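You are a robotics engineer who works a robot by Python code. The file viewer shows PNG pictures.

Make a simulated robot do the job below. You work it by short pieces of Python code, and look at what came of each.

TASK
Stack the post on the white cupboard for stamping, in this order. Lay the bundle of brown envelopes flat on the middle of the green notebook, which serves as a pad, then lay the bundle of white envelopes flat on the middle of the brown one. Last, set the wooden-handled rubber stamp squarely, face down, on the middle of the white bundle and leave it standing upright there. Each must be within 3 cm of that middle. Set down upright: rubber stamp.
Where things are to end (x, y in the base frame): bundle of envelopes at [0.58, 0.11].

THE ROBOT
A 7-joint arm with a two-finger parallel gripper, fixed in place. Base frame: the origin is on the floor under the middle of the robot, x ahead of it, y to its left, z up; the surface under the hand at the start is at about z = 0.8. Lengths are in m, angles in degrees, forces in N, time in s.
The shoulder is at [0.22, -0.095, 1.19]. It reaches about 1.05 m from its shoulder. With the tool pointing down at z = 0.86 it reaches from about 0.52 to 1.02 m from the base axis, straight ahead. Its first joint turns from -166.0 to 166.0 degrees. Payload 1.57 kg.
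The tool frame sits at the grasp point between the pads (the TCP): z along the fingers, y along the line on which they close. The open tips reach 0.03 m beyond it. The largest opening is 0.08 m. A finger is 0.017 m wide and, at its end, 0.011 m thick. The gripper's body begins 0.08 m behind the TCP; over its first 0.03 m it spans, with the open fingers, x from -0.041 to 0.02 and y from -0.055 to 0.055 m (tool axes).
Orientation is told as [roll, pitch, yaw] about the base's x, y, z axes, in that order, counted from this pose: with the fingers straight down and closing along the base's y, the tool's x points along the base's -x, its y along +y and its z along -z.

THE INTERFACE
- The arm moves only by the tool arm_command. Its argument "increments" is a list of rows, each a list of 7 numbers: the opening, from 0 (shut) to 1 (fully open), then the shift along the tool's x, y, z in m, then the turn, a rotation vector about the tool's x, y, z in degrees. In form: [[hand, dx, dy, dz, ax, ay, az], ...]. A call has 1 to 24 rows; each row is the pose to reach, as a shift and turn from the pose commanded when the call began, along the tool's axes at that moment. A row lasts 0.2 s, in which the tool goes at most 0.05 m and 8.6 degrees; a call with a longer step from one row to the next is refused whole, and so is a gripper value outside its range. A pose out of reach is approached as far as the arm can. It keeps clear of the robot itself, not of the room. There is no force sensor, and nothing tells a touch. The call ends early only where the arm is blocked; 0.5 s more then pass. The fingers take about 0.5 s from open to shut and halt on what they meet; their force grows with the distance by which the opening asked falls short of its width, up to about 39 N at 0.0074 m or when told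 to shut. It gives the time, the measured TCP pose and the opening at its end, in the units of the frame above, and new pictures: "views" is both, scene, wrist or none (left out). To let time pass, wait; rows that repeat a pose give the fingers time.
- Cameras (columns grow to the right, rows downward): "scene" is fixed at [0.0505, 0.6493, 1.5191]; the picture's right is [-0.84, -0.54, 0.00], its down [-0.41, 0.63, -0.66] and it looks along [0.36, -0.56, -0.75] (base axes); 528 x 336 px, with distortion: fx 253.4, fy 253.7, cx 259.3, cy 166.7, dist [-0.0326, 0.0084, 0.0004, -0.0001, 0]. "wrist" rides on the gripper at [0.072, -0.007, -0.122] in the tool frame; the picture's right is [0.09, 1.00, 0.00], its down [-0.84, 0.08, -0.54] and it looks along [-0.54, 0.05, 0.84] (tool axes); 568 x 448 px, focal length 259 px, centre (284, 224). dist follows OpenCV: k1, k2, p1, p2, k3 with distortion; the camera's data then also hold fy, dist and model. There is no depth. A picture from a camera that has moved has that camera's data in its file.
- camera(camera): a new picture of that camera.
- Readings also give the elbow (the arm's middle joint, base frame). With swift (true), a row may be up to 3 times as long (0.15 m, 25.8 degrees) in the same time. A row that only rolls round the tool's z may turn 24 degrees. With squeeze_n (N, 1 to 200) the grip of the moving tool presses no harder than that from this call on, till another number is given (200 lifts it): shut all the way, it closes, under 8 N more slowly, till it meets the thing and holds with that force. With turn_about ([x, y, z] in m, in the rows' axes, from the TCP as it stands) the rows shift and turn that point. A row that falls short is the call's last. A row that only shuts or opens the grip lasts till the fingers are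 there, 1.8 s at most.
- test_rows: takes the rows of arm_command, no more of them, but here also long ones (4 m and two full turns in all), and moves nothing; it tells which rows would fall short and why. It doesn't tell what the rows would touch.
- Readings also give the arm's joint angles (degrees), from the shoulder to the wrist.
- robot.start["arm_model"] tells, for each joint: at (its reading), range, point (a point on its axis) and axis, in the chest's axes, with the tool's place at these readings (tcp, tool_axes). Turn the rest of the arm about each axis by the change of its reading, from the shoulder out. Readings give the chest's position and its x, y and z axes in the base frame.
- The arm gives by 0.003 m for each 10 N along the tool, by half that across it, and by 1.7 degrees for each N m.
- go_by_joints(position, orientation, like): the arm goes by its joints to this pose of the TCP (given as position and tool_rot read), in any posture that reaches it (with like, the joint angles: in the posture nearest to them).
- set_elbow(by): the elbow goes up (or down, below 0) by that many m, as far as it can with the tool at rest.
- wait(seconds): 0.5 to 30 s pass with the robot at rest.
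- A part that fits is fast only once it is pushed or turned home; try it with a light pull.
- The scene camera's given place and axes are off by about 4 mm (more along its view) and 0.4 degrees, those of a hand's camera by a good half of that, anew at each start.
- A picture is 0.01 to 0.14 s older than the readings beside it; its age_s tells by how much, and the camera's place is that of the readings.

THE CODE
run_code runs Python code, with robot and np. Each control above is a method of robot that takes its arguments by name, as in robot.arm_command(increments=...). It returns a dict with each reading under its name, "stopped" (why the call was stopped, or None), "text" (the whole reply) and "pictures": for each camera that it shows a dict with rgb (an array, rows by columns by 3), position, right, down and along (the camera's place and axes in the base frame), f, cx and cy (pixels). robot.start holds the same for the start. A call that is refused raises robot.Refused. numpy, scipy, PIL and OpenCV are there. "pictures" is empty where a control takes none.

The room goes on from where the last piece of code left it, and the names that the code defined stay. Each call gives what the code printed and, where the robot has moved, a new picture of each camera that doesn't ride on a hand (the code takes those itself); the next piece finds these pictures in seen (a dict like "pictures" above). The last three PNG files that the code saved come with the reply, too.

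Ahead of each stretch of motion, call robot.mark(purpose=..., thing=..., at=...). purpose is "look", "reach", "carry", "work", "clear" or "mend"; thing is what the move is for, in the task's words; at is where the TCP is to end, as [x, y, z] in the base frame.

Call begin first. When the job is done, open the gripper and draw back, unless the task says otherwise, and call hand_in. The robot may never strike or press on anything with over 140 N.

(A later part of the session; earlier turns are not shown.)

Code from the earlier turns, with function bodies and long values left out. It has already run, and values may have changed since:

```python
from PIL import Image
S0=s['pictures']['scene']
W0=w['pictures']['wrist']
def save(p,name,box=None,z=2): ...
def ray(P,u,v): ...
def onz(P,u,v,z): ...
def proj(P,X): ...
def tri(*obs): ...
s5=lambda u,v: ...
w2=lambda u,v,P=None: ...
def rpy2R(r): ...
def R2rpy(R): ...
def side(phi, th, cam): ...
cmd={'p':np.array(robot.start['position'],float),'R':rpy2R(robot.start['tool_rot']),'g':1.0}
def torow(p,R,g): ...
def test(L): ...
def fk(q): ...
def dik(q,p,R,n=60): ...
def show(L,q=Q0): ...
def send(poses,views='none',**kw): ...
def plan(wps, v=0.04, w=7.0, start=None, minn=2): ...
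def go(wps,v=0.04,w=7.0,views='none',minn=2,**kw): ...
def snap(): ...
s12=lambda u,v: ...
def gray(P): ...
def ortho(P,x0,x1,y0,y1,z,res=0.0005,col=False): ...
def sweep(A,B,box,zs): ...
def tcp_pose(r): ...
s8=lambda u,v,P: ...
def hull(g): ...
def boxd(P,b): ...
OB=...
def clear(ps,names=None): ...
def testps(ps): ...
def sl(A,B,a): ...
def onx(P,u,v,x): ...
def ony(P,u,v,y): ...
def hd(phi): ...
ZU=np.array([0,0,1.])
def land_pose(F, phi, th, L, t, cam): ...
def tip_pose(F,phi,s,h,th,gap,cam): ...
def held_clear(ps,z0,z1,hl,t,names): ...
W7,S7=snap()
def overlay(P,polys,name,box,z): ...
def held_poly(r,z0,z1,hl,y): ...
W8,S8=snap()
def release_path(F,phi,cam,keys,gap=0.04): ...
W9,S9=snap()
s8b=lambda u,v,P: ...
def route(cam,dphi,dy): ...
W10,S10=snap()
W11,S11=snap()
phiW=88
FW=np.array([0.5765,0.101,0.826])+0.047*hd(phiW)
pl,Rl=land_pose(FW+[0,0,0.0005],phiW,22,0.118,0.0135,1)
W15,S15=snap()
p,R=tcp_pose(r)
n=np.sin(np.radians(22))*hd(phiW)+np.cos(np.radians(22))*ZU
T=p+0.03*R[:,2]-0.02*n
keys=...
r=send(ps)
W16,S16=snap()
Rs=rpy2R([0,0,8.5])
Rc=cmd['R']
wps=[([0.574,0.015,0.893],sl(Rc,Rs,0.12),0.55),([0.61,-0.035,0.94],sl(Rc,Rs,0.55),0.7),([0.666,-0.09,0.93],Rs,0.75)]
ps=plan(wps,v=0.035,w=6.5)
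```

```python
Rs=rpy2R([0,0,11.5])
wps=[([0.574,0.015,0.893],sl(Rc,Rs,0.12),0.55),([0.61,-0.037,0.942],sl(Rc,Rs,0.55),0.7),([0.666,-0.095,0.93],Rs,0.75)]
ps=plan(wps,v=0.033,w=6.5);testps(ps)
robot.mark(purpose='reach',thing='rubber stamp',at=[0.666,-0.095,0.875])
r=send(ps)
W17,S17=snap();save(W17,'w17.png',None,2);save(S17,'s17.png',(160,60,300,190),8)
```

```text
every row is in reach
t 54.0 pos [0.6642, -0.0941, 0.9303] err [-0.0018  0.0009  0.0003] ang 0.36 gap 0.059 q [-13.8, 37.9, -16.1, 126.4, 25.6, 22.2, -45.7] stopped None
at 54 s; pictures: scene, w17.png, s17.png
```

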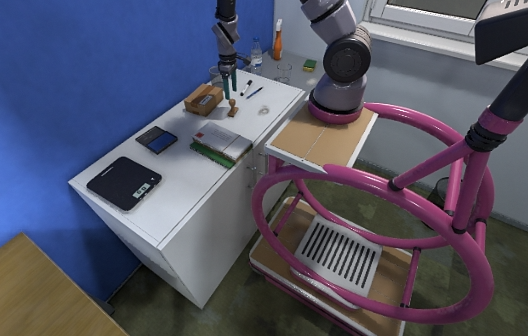

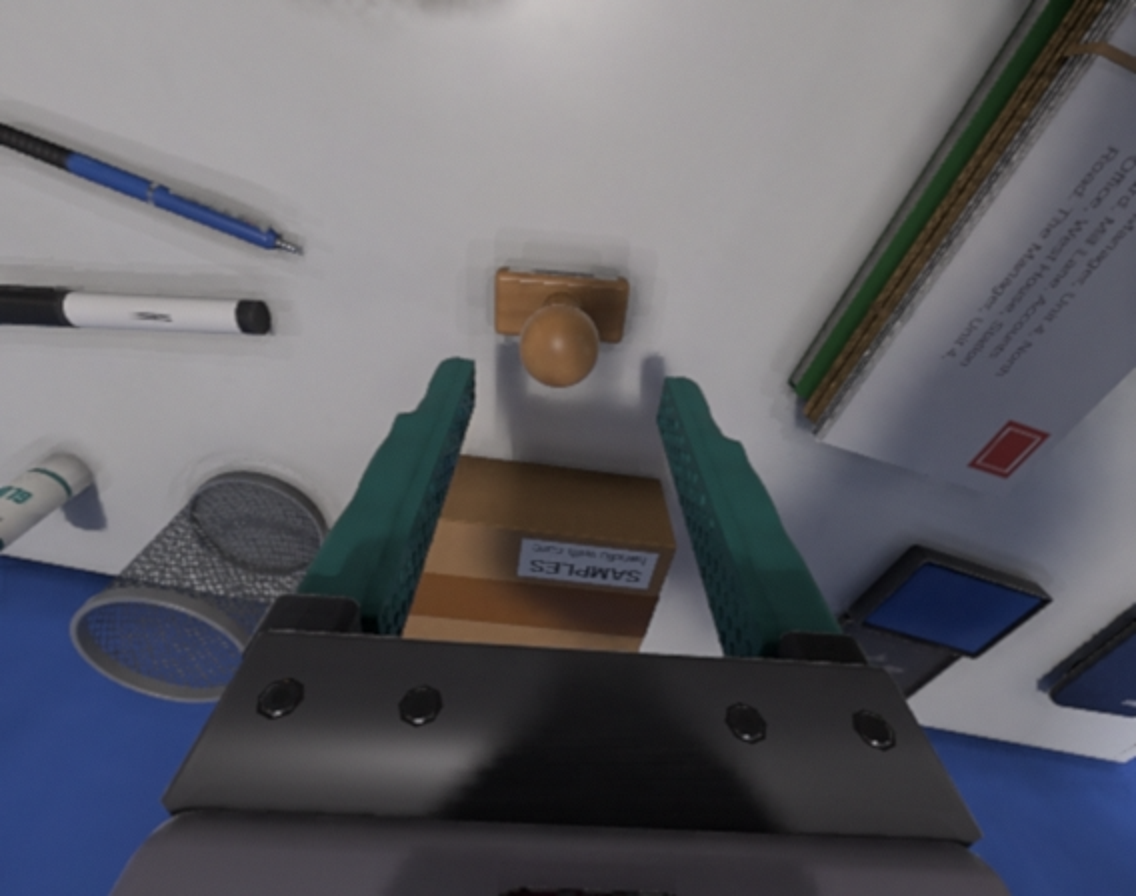

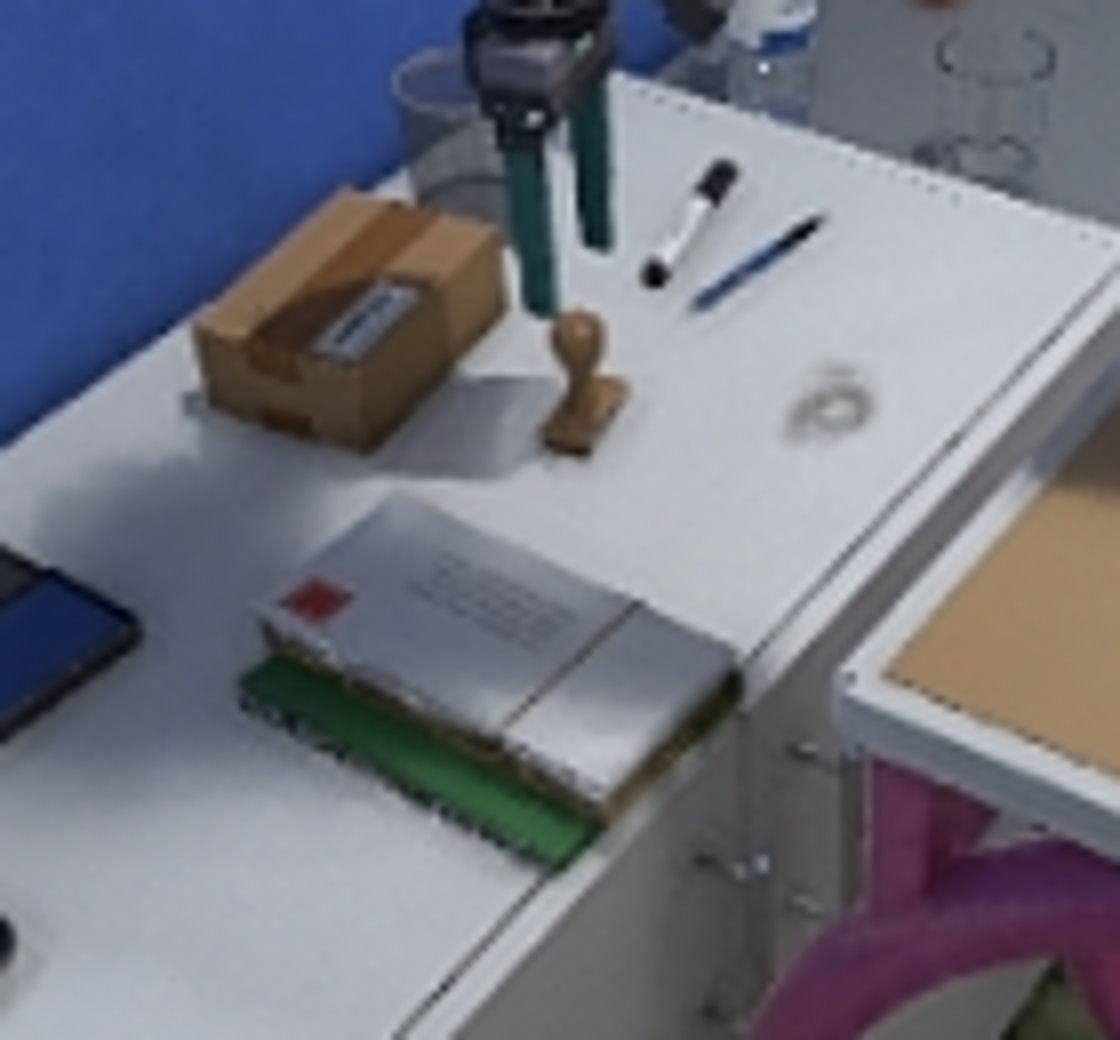

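```python
K,e=tri(w2(559.5,346,W17),w2(222,398,W9),w2(464,367,W7),w2(432,371,W8));print(K,e)
print('dia',np.linalg.norm(onz(*w2(520,343,W17),K[2])-onz(*w2(599,349,W17),K[2])))
c=[onz(*w2(*a,W17),0.819) for a in [(496,271),(630,282),(623,343),(495,333)]];print(c,np.mean(c,0))
print('white corner',tri(w2(818,438,W17),w2(541,603,W16)))
print('band',tri(w2(1106,46,W17),w2(574,229,W16)))
print('text z',sweep(W17,W16,(0.575,0.63,0.07,0.105),np.arange(0.825,0.855,0.0005)))
```

```text
[ 0.6667 -0.0967  0.8637] [0.0009149996182479129, 0.0008161205651038524, 0.0008628058355764541, 0.001088994180002025]
dia 0.030448247858354874
[array([ 0.6596, -0.1285,  0.819 ]), array([ 0.6472, -0.0705,  0.819 ]), array([ 0.675 , -0.0637,  0.819 ]), array([ 0.6875, -0.1229,  0.819 ])] [ 0.6673 -0.0964  0.819 ]
white corner (array([0.6882, 0.0431, 0.8358]), [0.0015034889384947718, 0.0015034889384947894])
band (array([0.5268, 0.0483, 0.838 ]), [0.000285070204296669, 0.00028507020429662357])
text z (np.float64(0.8405), np.float64(0.161))
at 54 s; pictures: none, as the robot has not moved
```

```python
pg=np.array([0.6682,-0.0972,0.872])
ps=plan([(pg,Rs,0.6)],v=0.02)
r=send(ps+[(pg,Rs,0.6),(pg,Rs,0)])
W18,S18=snap();save(W18,'w18.png',None,2);pgm,Rgm=tcp_pose(r)
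```

```text
t 57.0 pos [0.6669, -0.0953, 0.8733] err [-0.0013  0.0019  0.0013] ang 0.44 gap 0.0297 q [-7.7, 45.2, -9.2, 124.7, 30.1, 14.0, -46.7] stopped None
at 57 s; pictures: scene, w18.png
```

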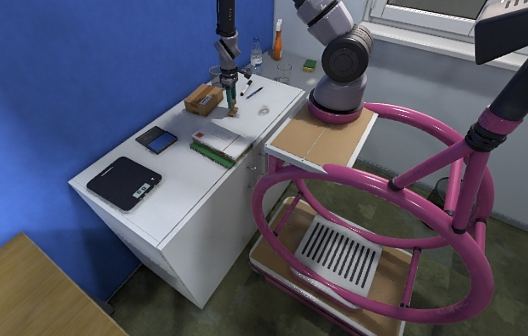

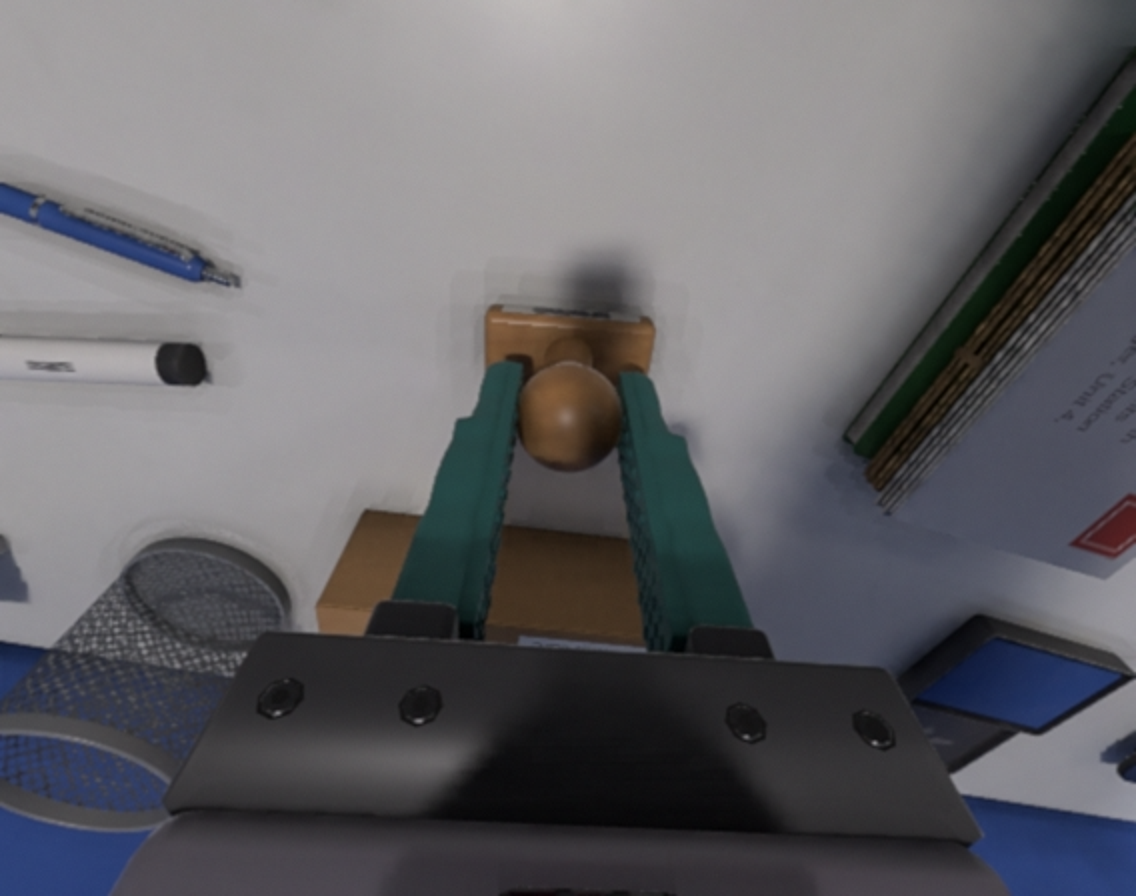

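```python
Rf=rpy2R([0,0,-2.3]);pf=np.array([0.579,0.1005,0.911])
robot.mark(purpose='carry',thing='rubber stamp',at=pf.round(3).tolist())
wps=[([0.667,-0.094,0.905],Rs,0),([0.645,-0.035,0.945],sl(Rs,Rf,0.3),0),([0.592,0.075,0.945],sl(Rs,Rf,0.9),0),(pf+[0,0,0.014],Rf,0)]
ps=plan(wps,v=0.03,w=6)
print([np.round(p,3) for p,_,_ in ps]);testps(ps+[(pf,Rf,0)])
r=send(ps)
W19,S19=snap();save(W19,'w19.png',None,2);save(S19,'s19.png',(160,60,300,190),8)
Image.fromarray(ortho(W19,0.44,0.72,0.0,0.22,0.8395,col=True)).save('o.png')
```

```text
[array([ 0.668, -0.096,  0.89 ]), array([ 0.665, -0.087,  0.918]), array([ 0.656, -0.065,  0.935]), array([ 0.646, -0.038,  0.945]), array([ 0.634, -0.011,  0.945]), array([0.622, 0.016, 0.945]), array([0.608, 0.043, 0.945]), array([0.595, 0.069, 0.945]), array([0.583, 0.093, 0.933]), array([0.579, 0.1  , 0.925])]
every row is in reach
t 59.5 pos [0.5786, 0.1019, 0.9265] err [-0.0004  0.0014  0.0015] ang 0.1 gap 0.0297 q [-45.8, 37.2, -19.4, 132.2, 38.9, 19.3, -15.0] stopped None
at 59 s; pictures: scene, w19.png, s19.png, o.png
```

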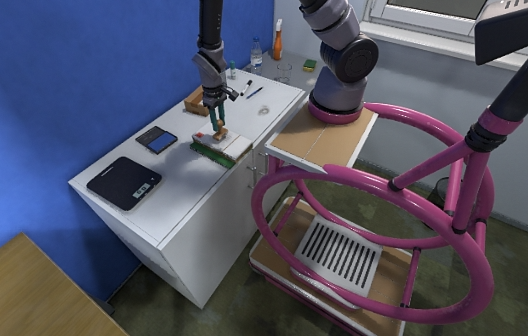

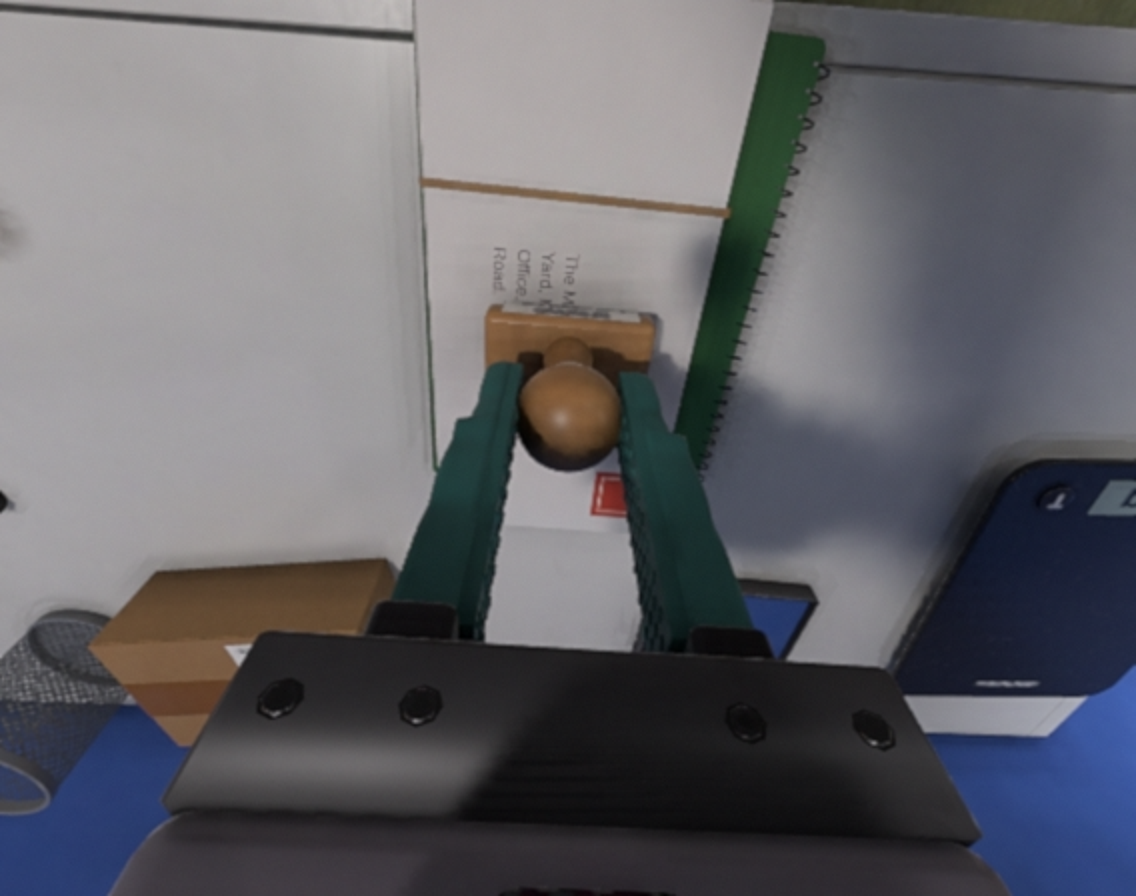

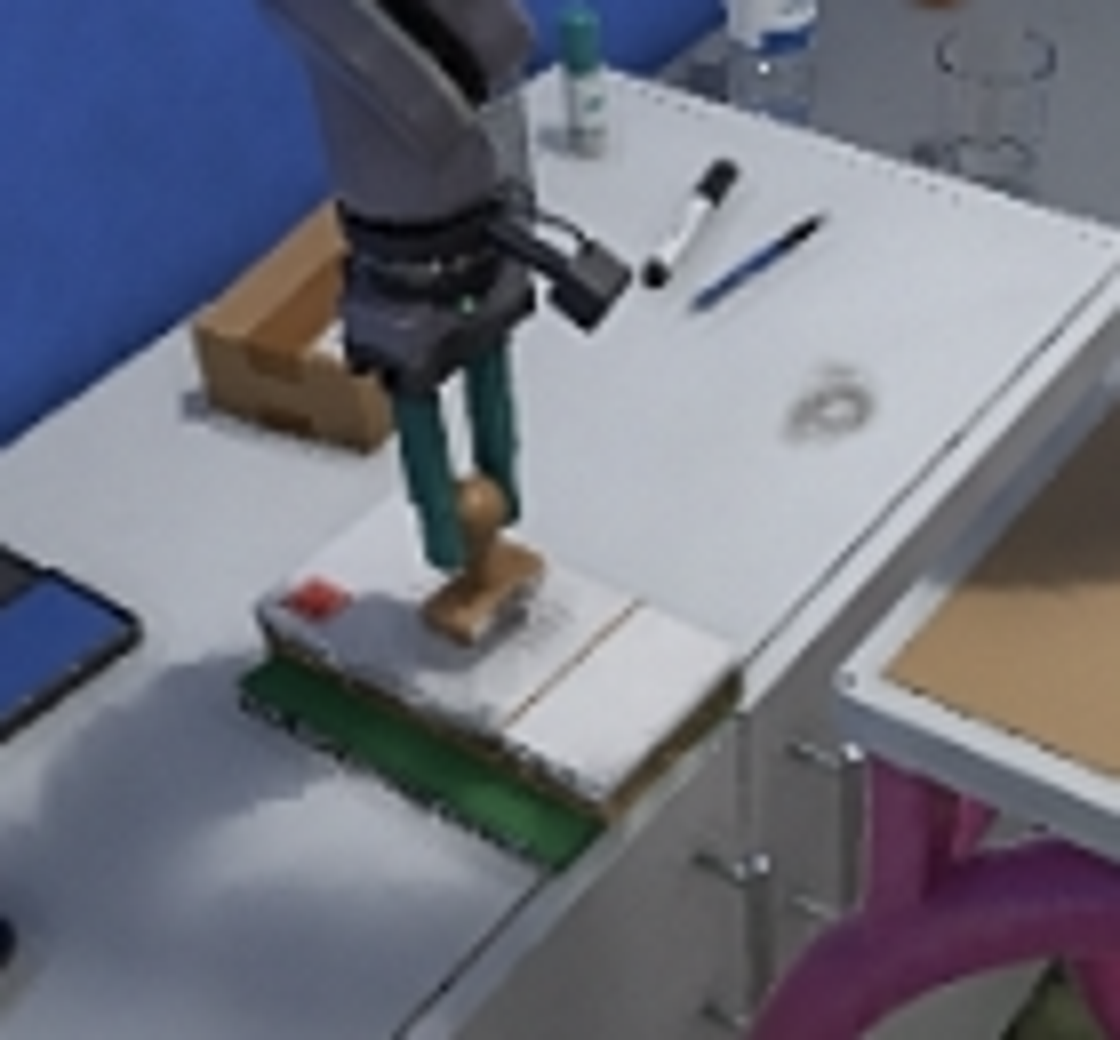

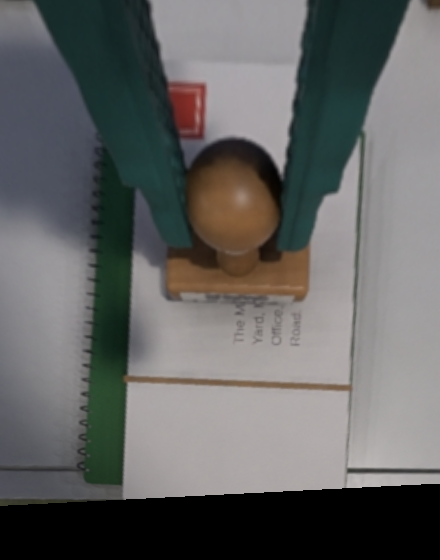

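```python
pf=np.array([0.579,0.0995,0.9100])
ps=plan([(pf,Rf,0)],v=0.006)
r=send(ps+[(pf,Rf,0)])
pu=np.array([0.59,0.09,1.02])
robot.mark(purpose='clear',thing='rubber stamp',at=pu.tolist())
r=send([(pf,Rf,0.5),(pf,Rf,0.8)])
W20,S20=snap();save(W20,'w20.png',None,2)
if r['finger_gap']>0.055:
    r=go([(pf+[0,0,0.05],Rf,0.9),(pu,Rf,1)],v=0.03)
W21,S21=snap();save(W21,'w21.png',None,2);save(S21,'s21.png',(160,60,300,190),8)
```

```text
t 60.5 pos [0.5787, 0.1013, 0.9137] err [-0.0003  0.0018  0.0037] ang 0.25 gap 0.0297 q [-43.0, 38.8, -16.5, 131.9, 41.0, 16.9, -16.2] stopped None
t 61.9 pos [0.5776, 0.101, 0.9112] err [-0.0014  0.0015  0.0012] ang 0.33 gap 0.0644 q [-43.6, 39.0, -16.9, 131.9, 41.0, 16.7, -15.7] stopped None
t 63.3 pos [0.5874, 0.0914, 1.0219] err [-0.0026  0.0014  0.0019] ang 0.25 gap 0.0784 q [-56.6, 26.7, -34.7, 131.2, 21.7, 34.6, -8.7] stopped None
at 63 s; pictures: scene, w20.png, w21.png, s21.png
```

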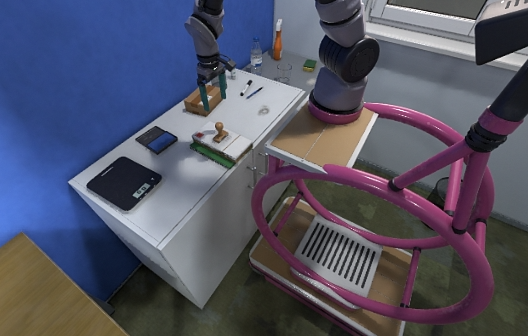

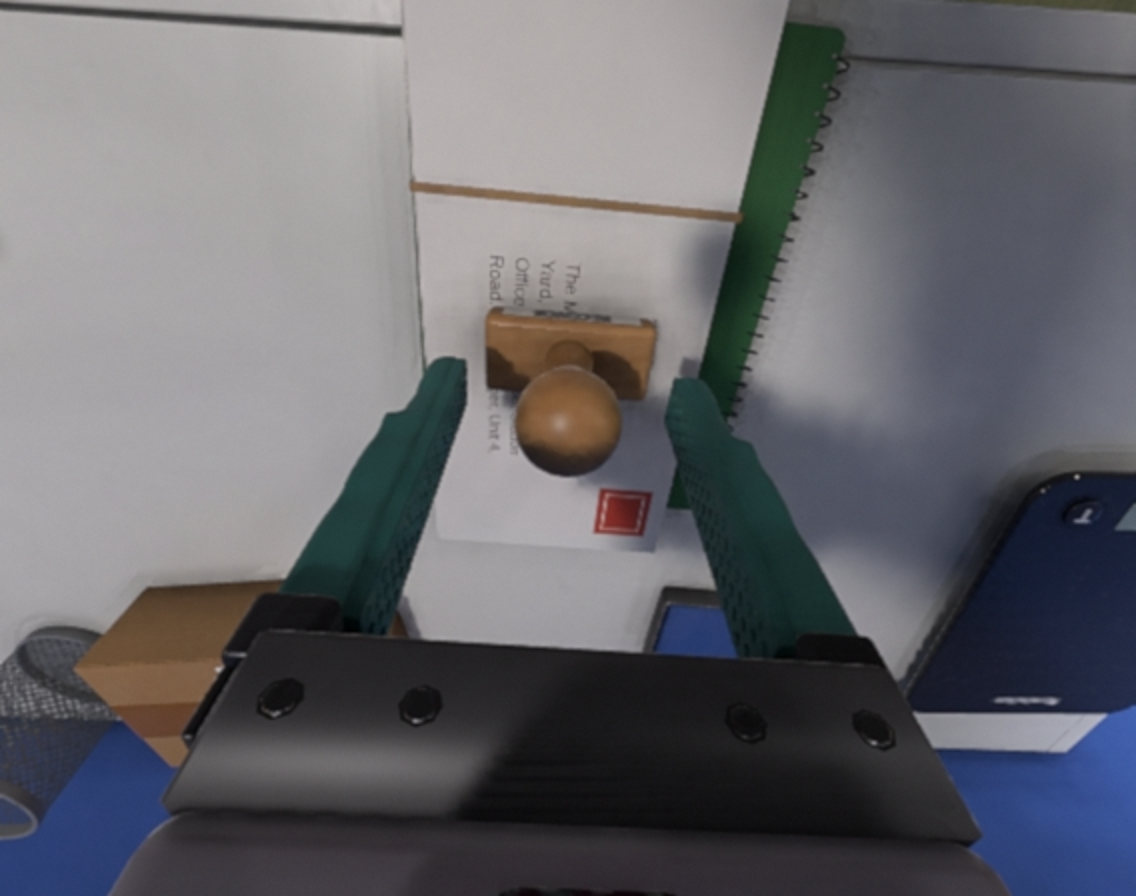

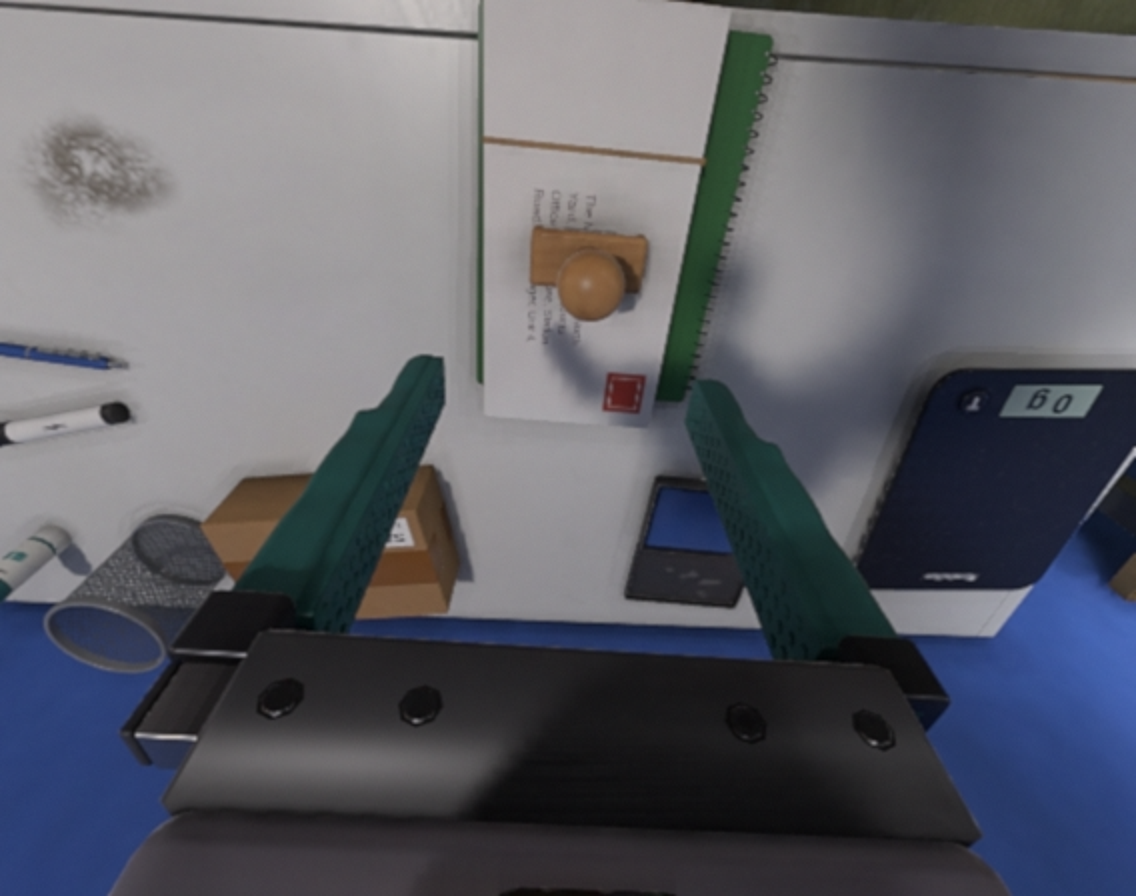

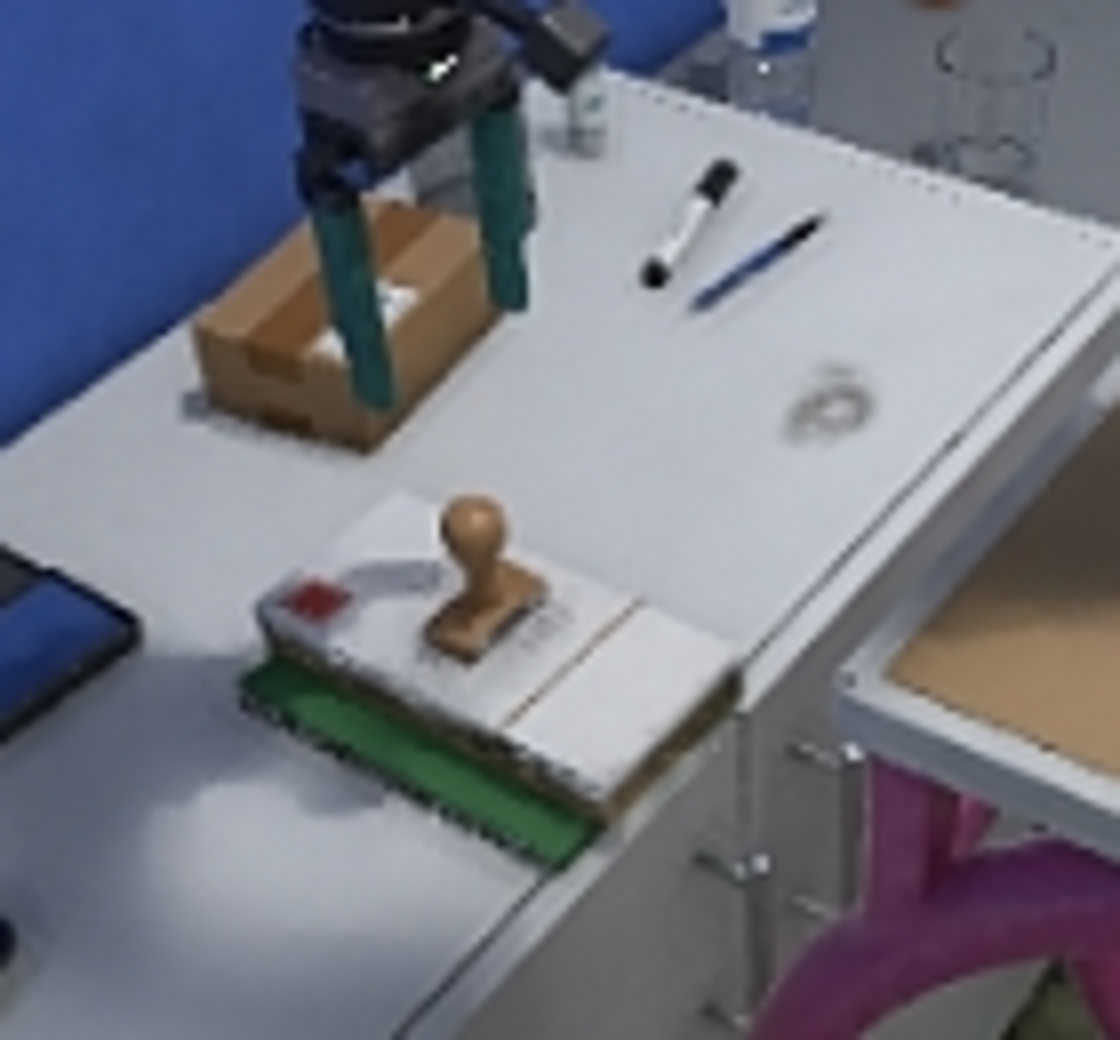

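```python
st=np.mean([onz(*w2(*a,W21),0.858) for a in [(533,229),(648,238),(641,293),(530,284)]],0)
wc=[onz(*w2(*a,W21),0.8395) for a in [(484,416),(648,426),(731,10)]]
print('stamp',st,'white corners',wc,'white middle',(wc[0]+wc[2])/2)
print('notebook',[onz(*w2(*a,W21),0.8115) for a in [(477,383),(684,402),(773,35)]])
print('knob',tri(w2(591,285,W21),w2(568,421,W20)))
a=Image.fromarray(np.hstack([S0['rgb'][10:270,60:340],S21['rgb'][10:270,60:340]]));a.resize((a.width*3,a.height*3),Image.BICUBIC).save('cmp.png')
```

```text
stamp [0.5786 0.1    0.858 ] white corners [array([0.6861, 0.0383, 0.8395]), array([0.6879, 0.1492, 0.8395]), array([0.4702, 0.1571, 0.8395])] white middle [0.5782 0.0977 0.8395]
notebook [array([0.6756, 0.0299, 0.8115]), array([0.6827, 0.178 , 0.8115]), array([0.4747, 0.1868, 0.8115])]
knob (array([0.5782, 0.1002, 0.9045]), [0.0002823405767155418, 0.0002823405767155222])
at 63 s; pictures: cmp.png
```

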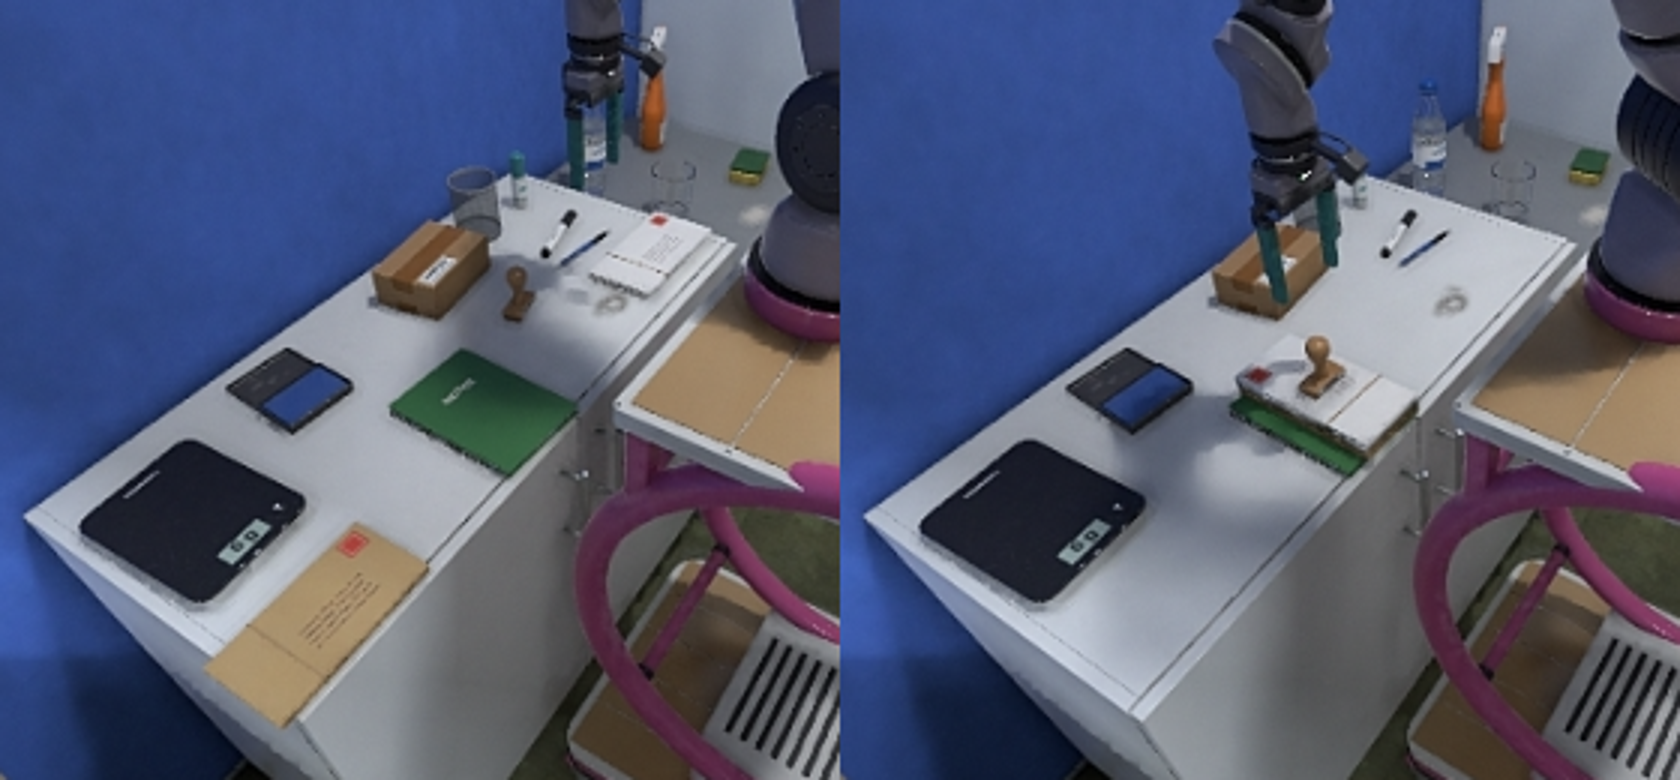

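Request:
hand_in()

```text
Handed in.
```

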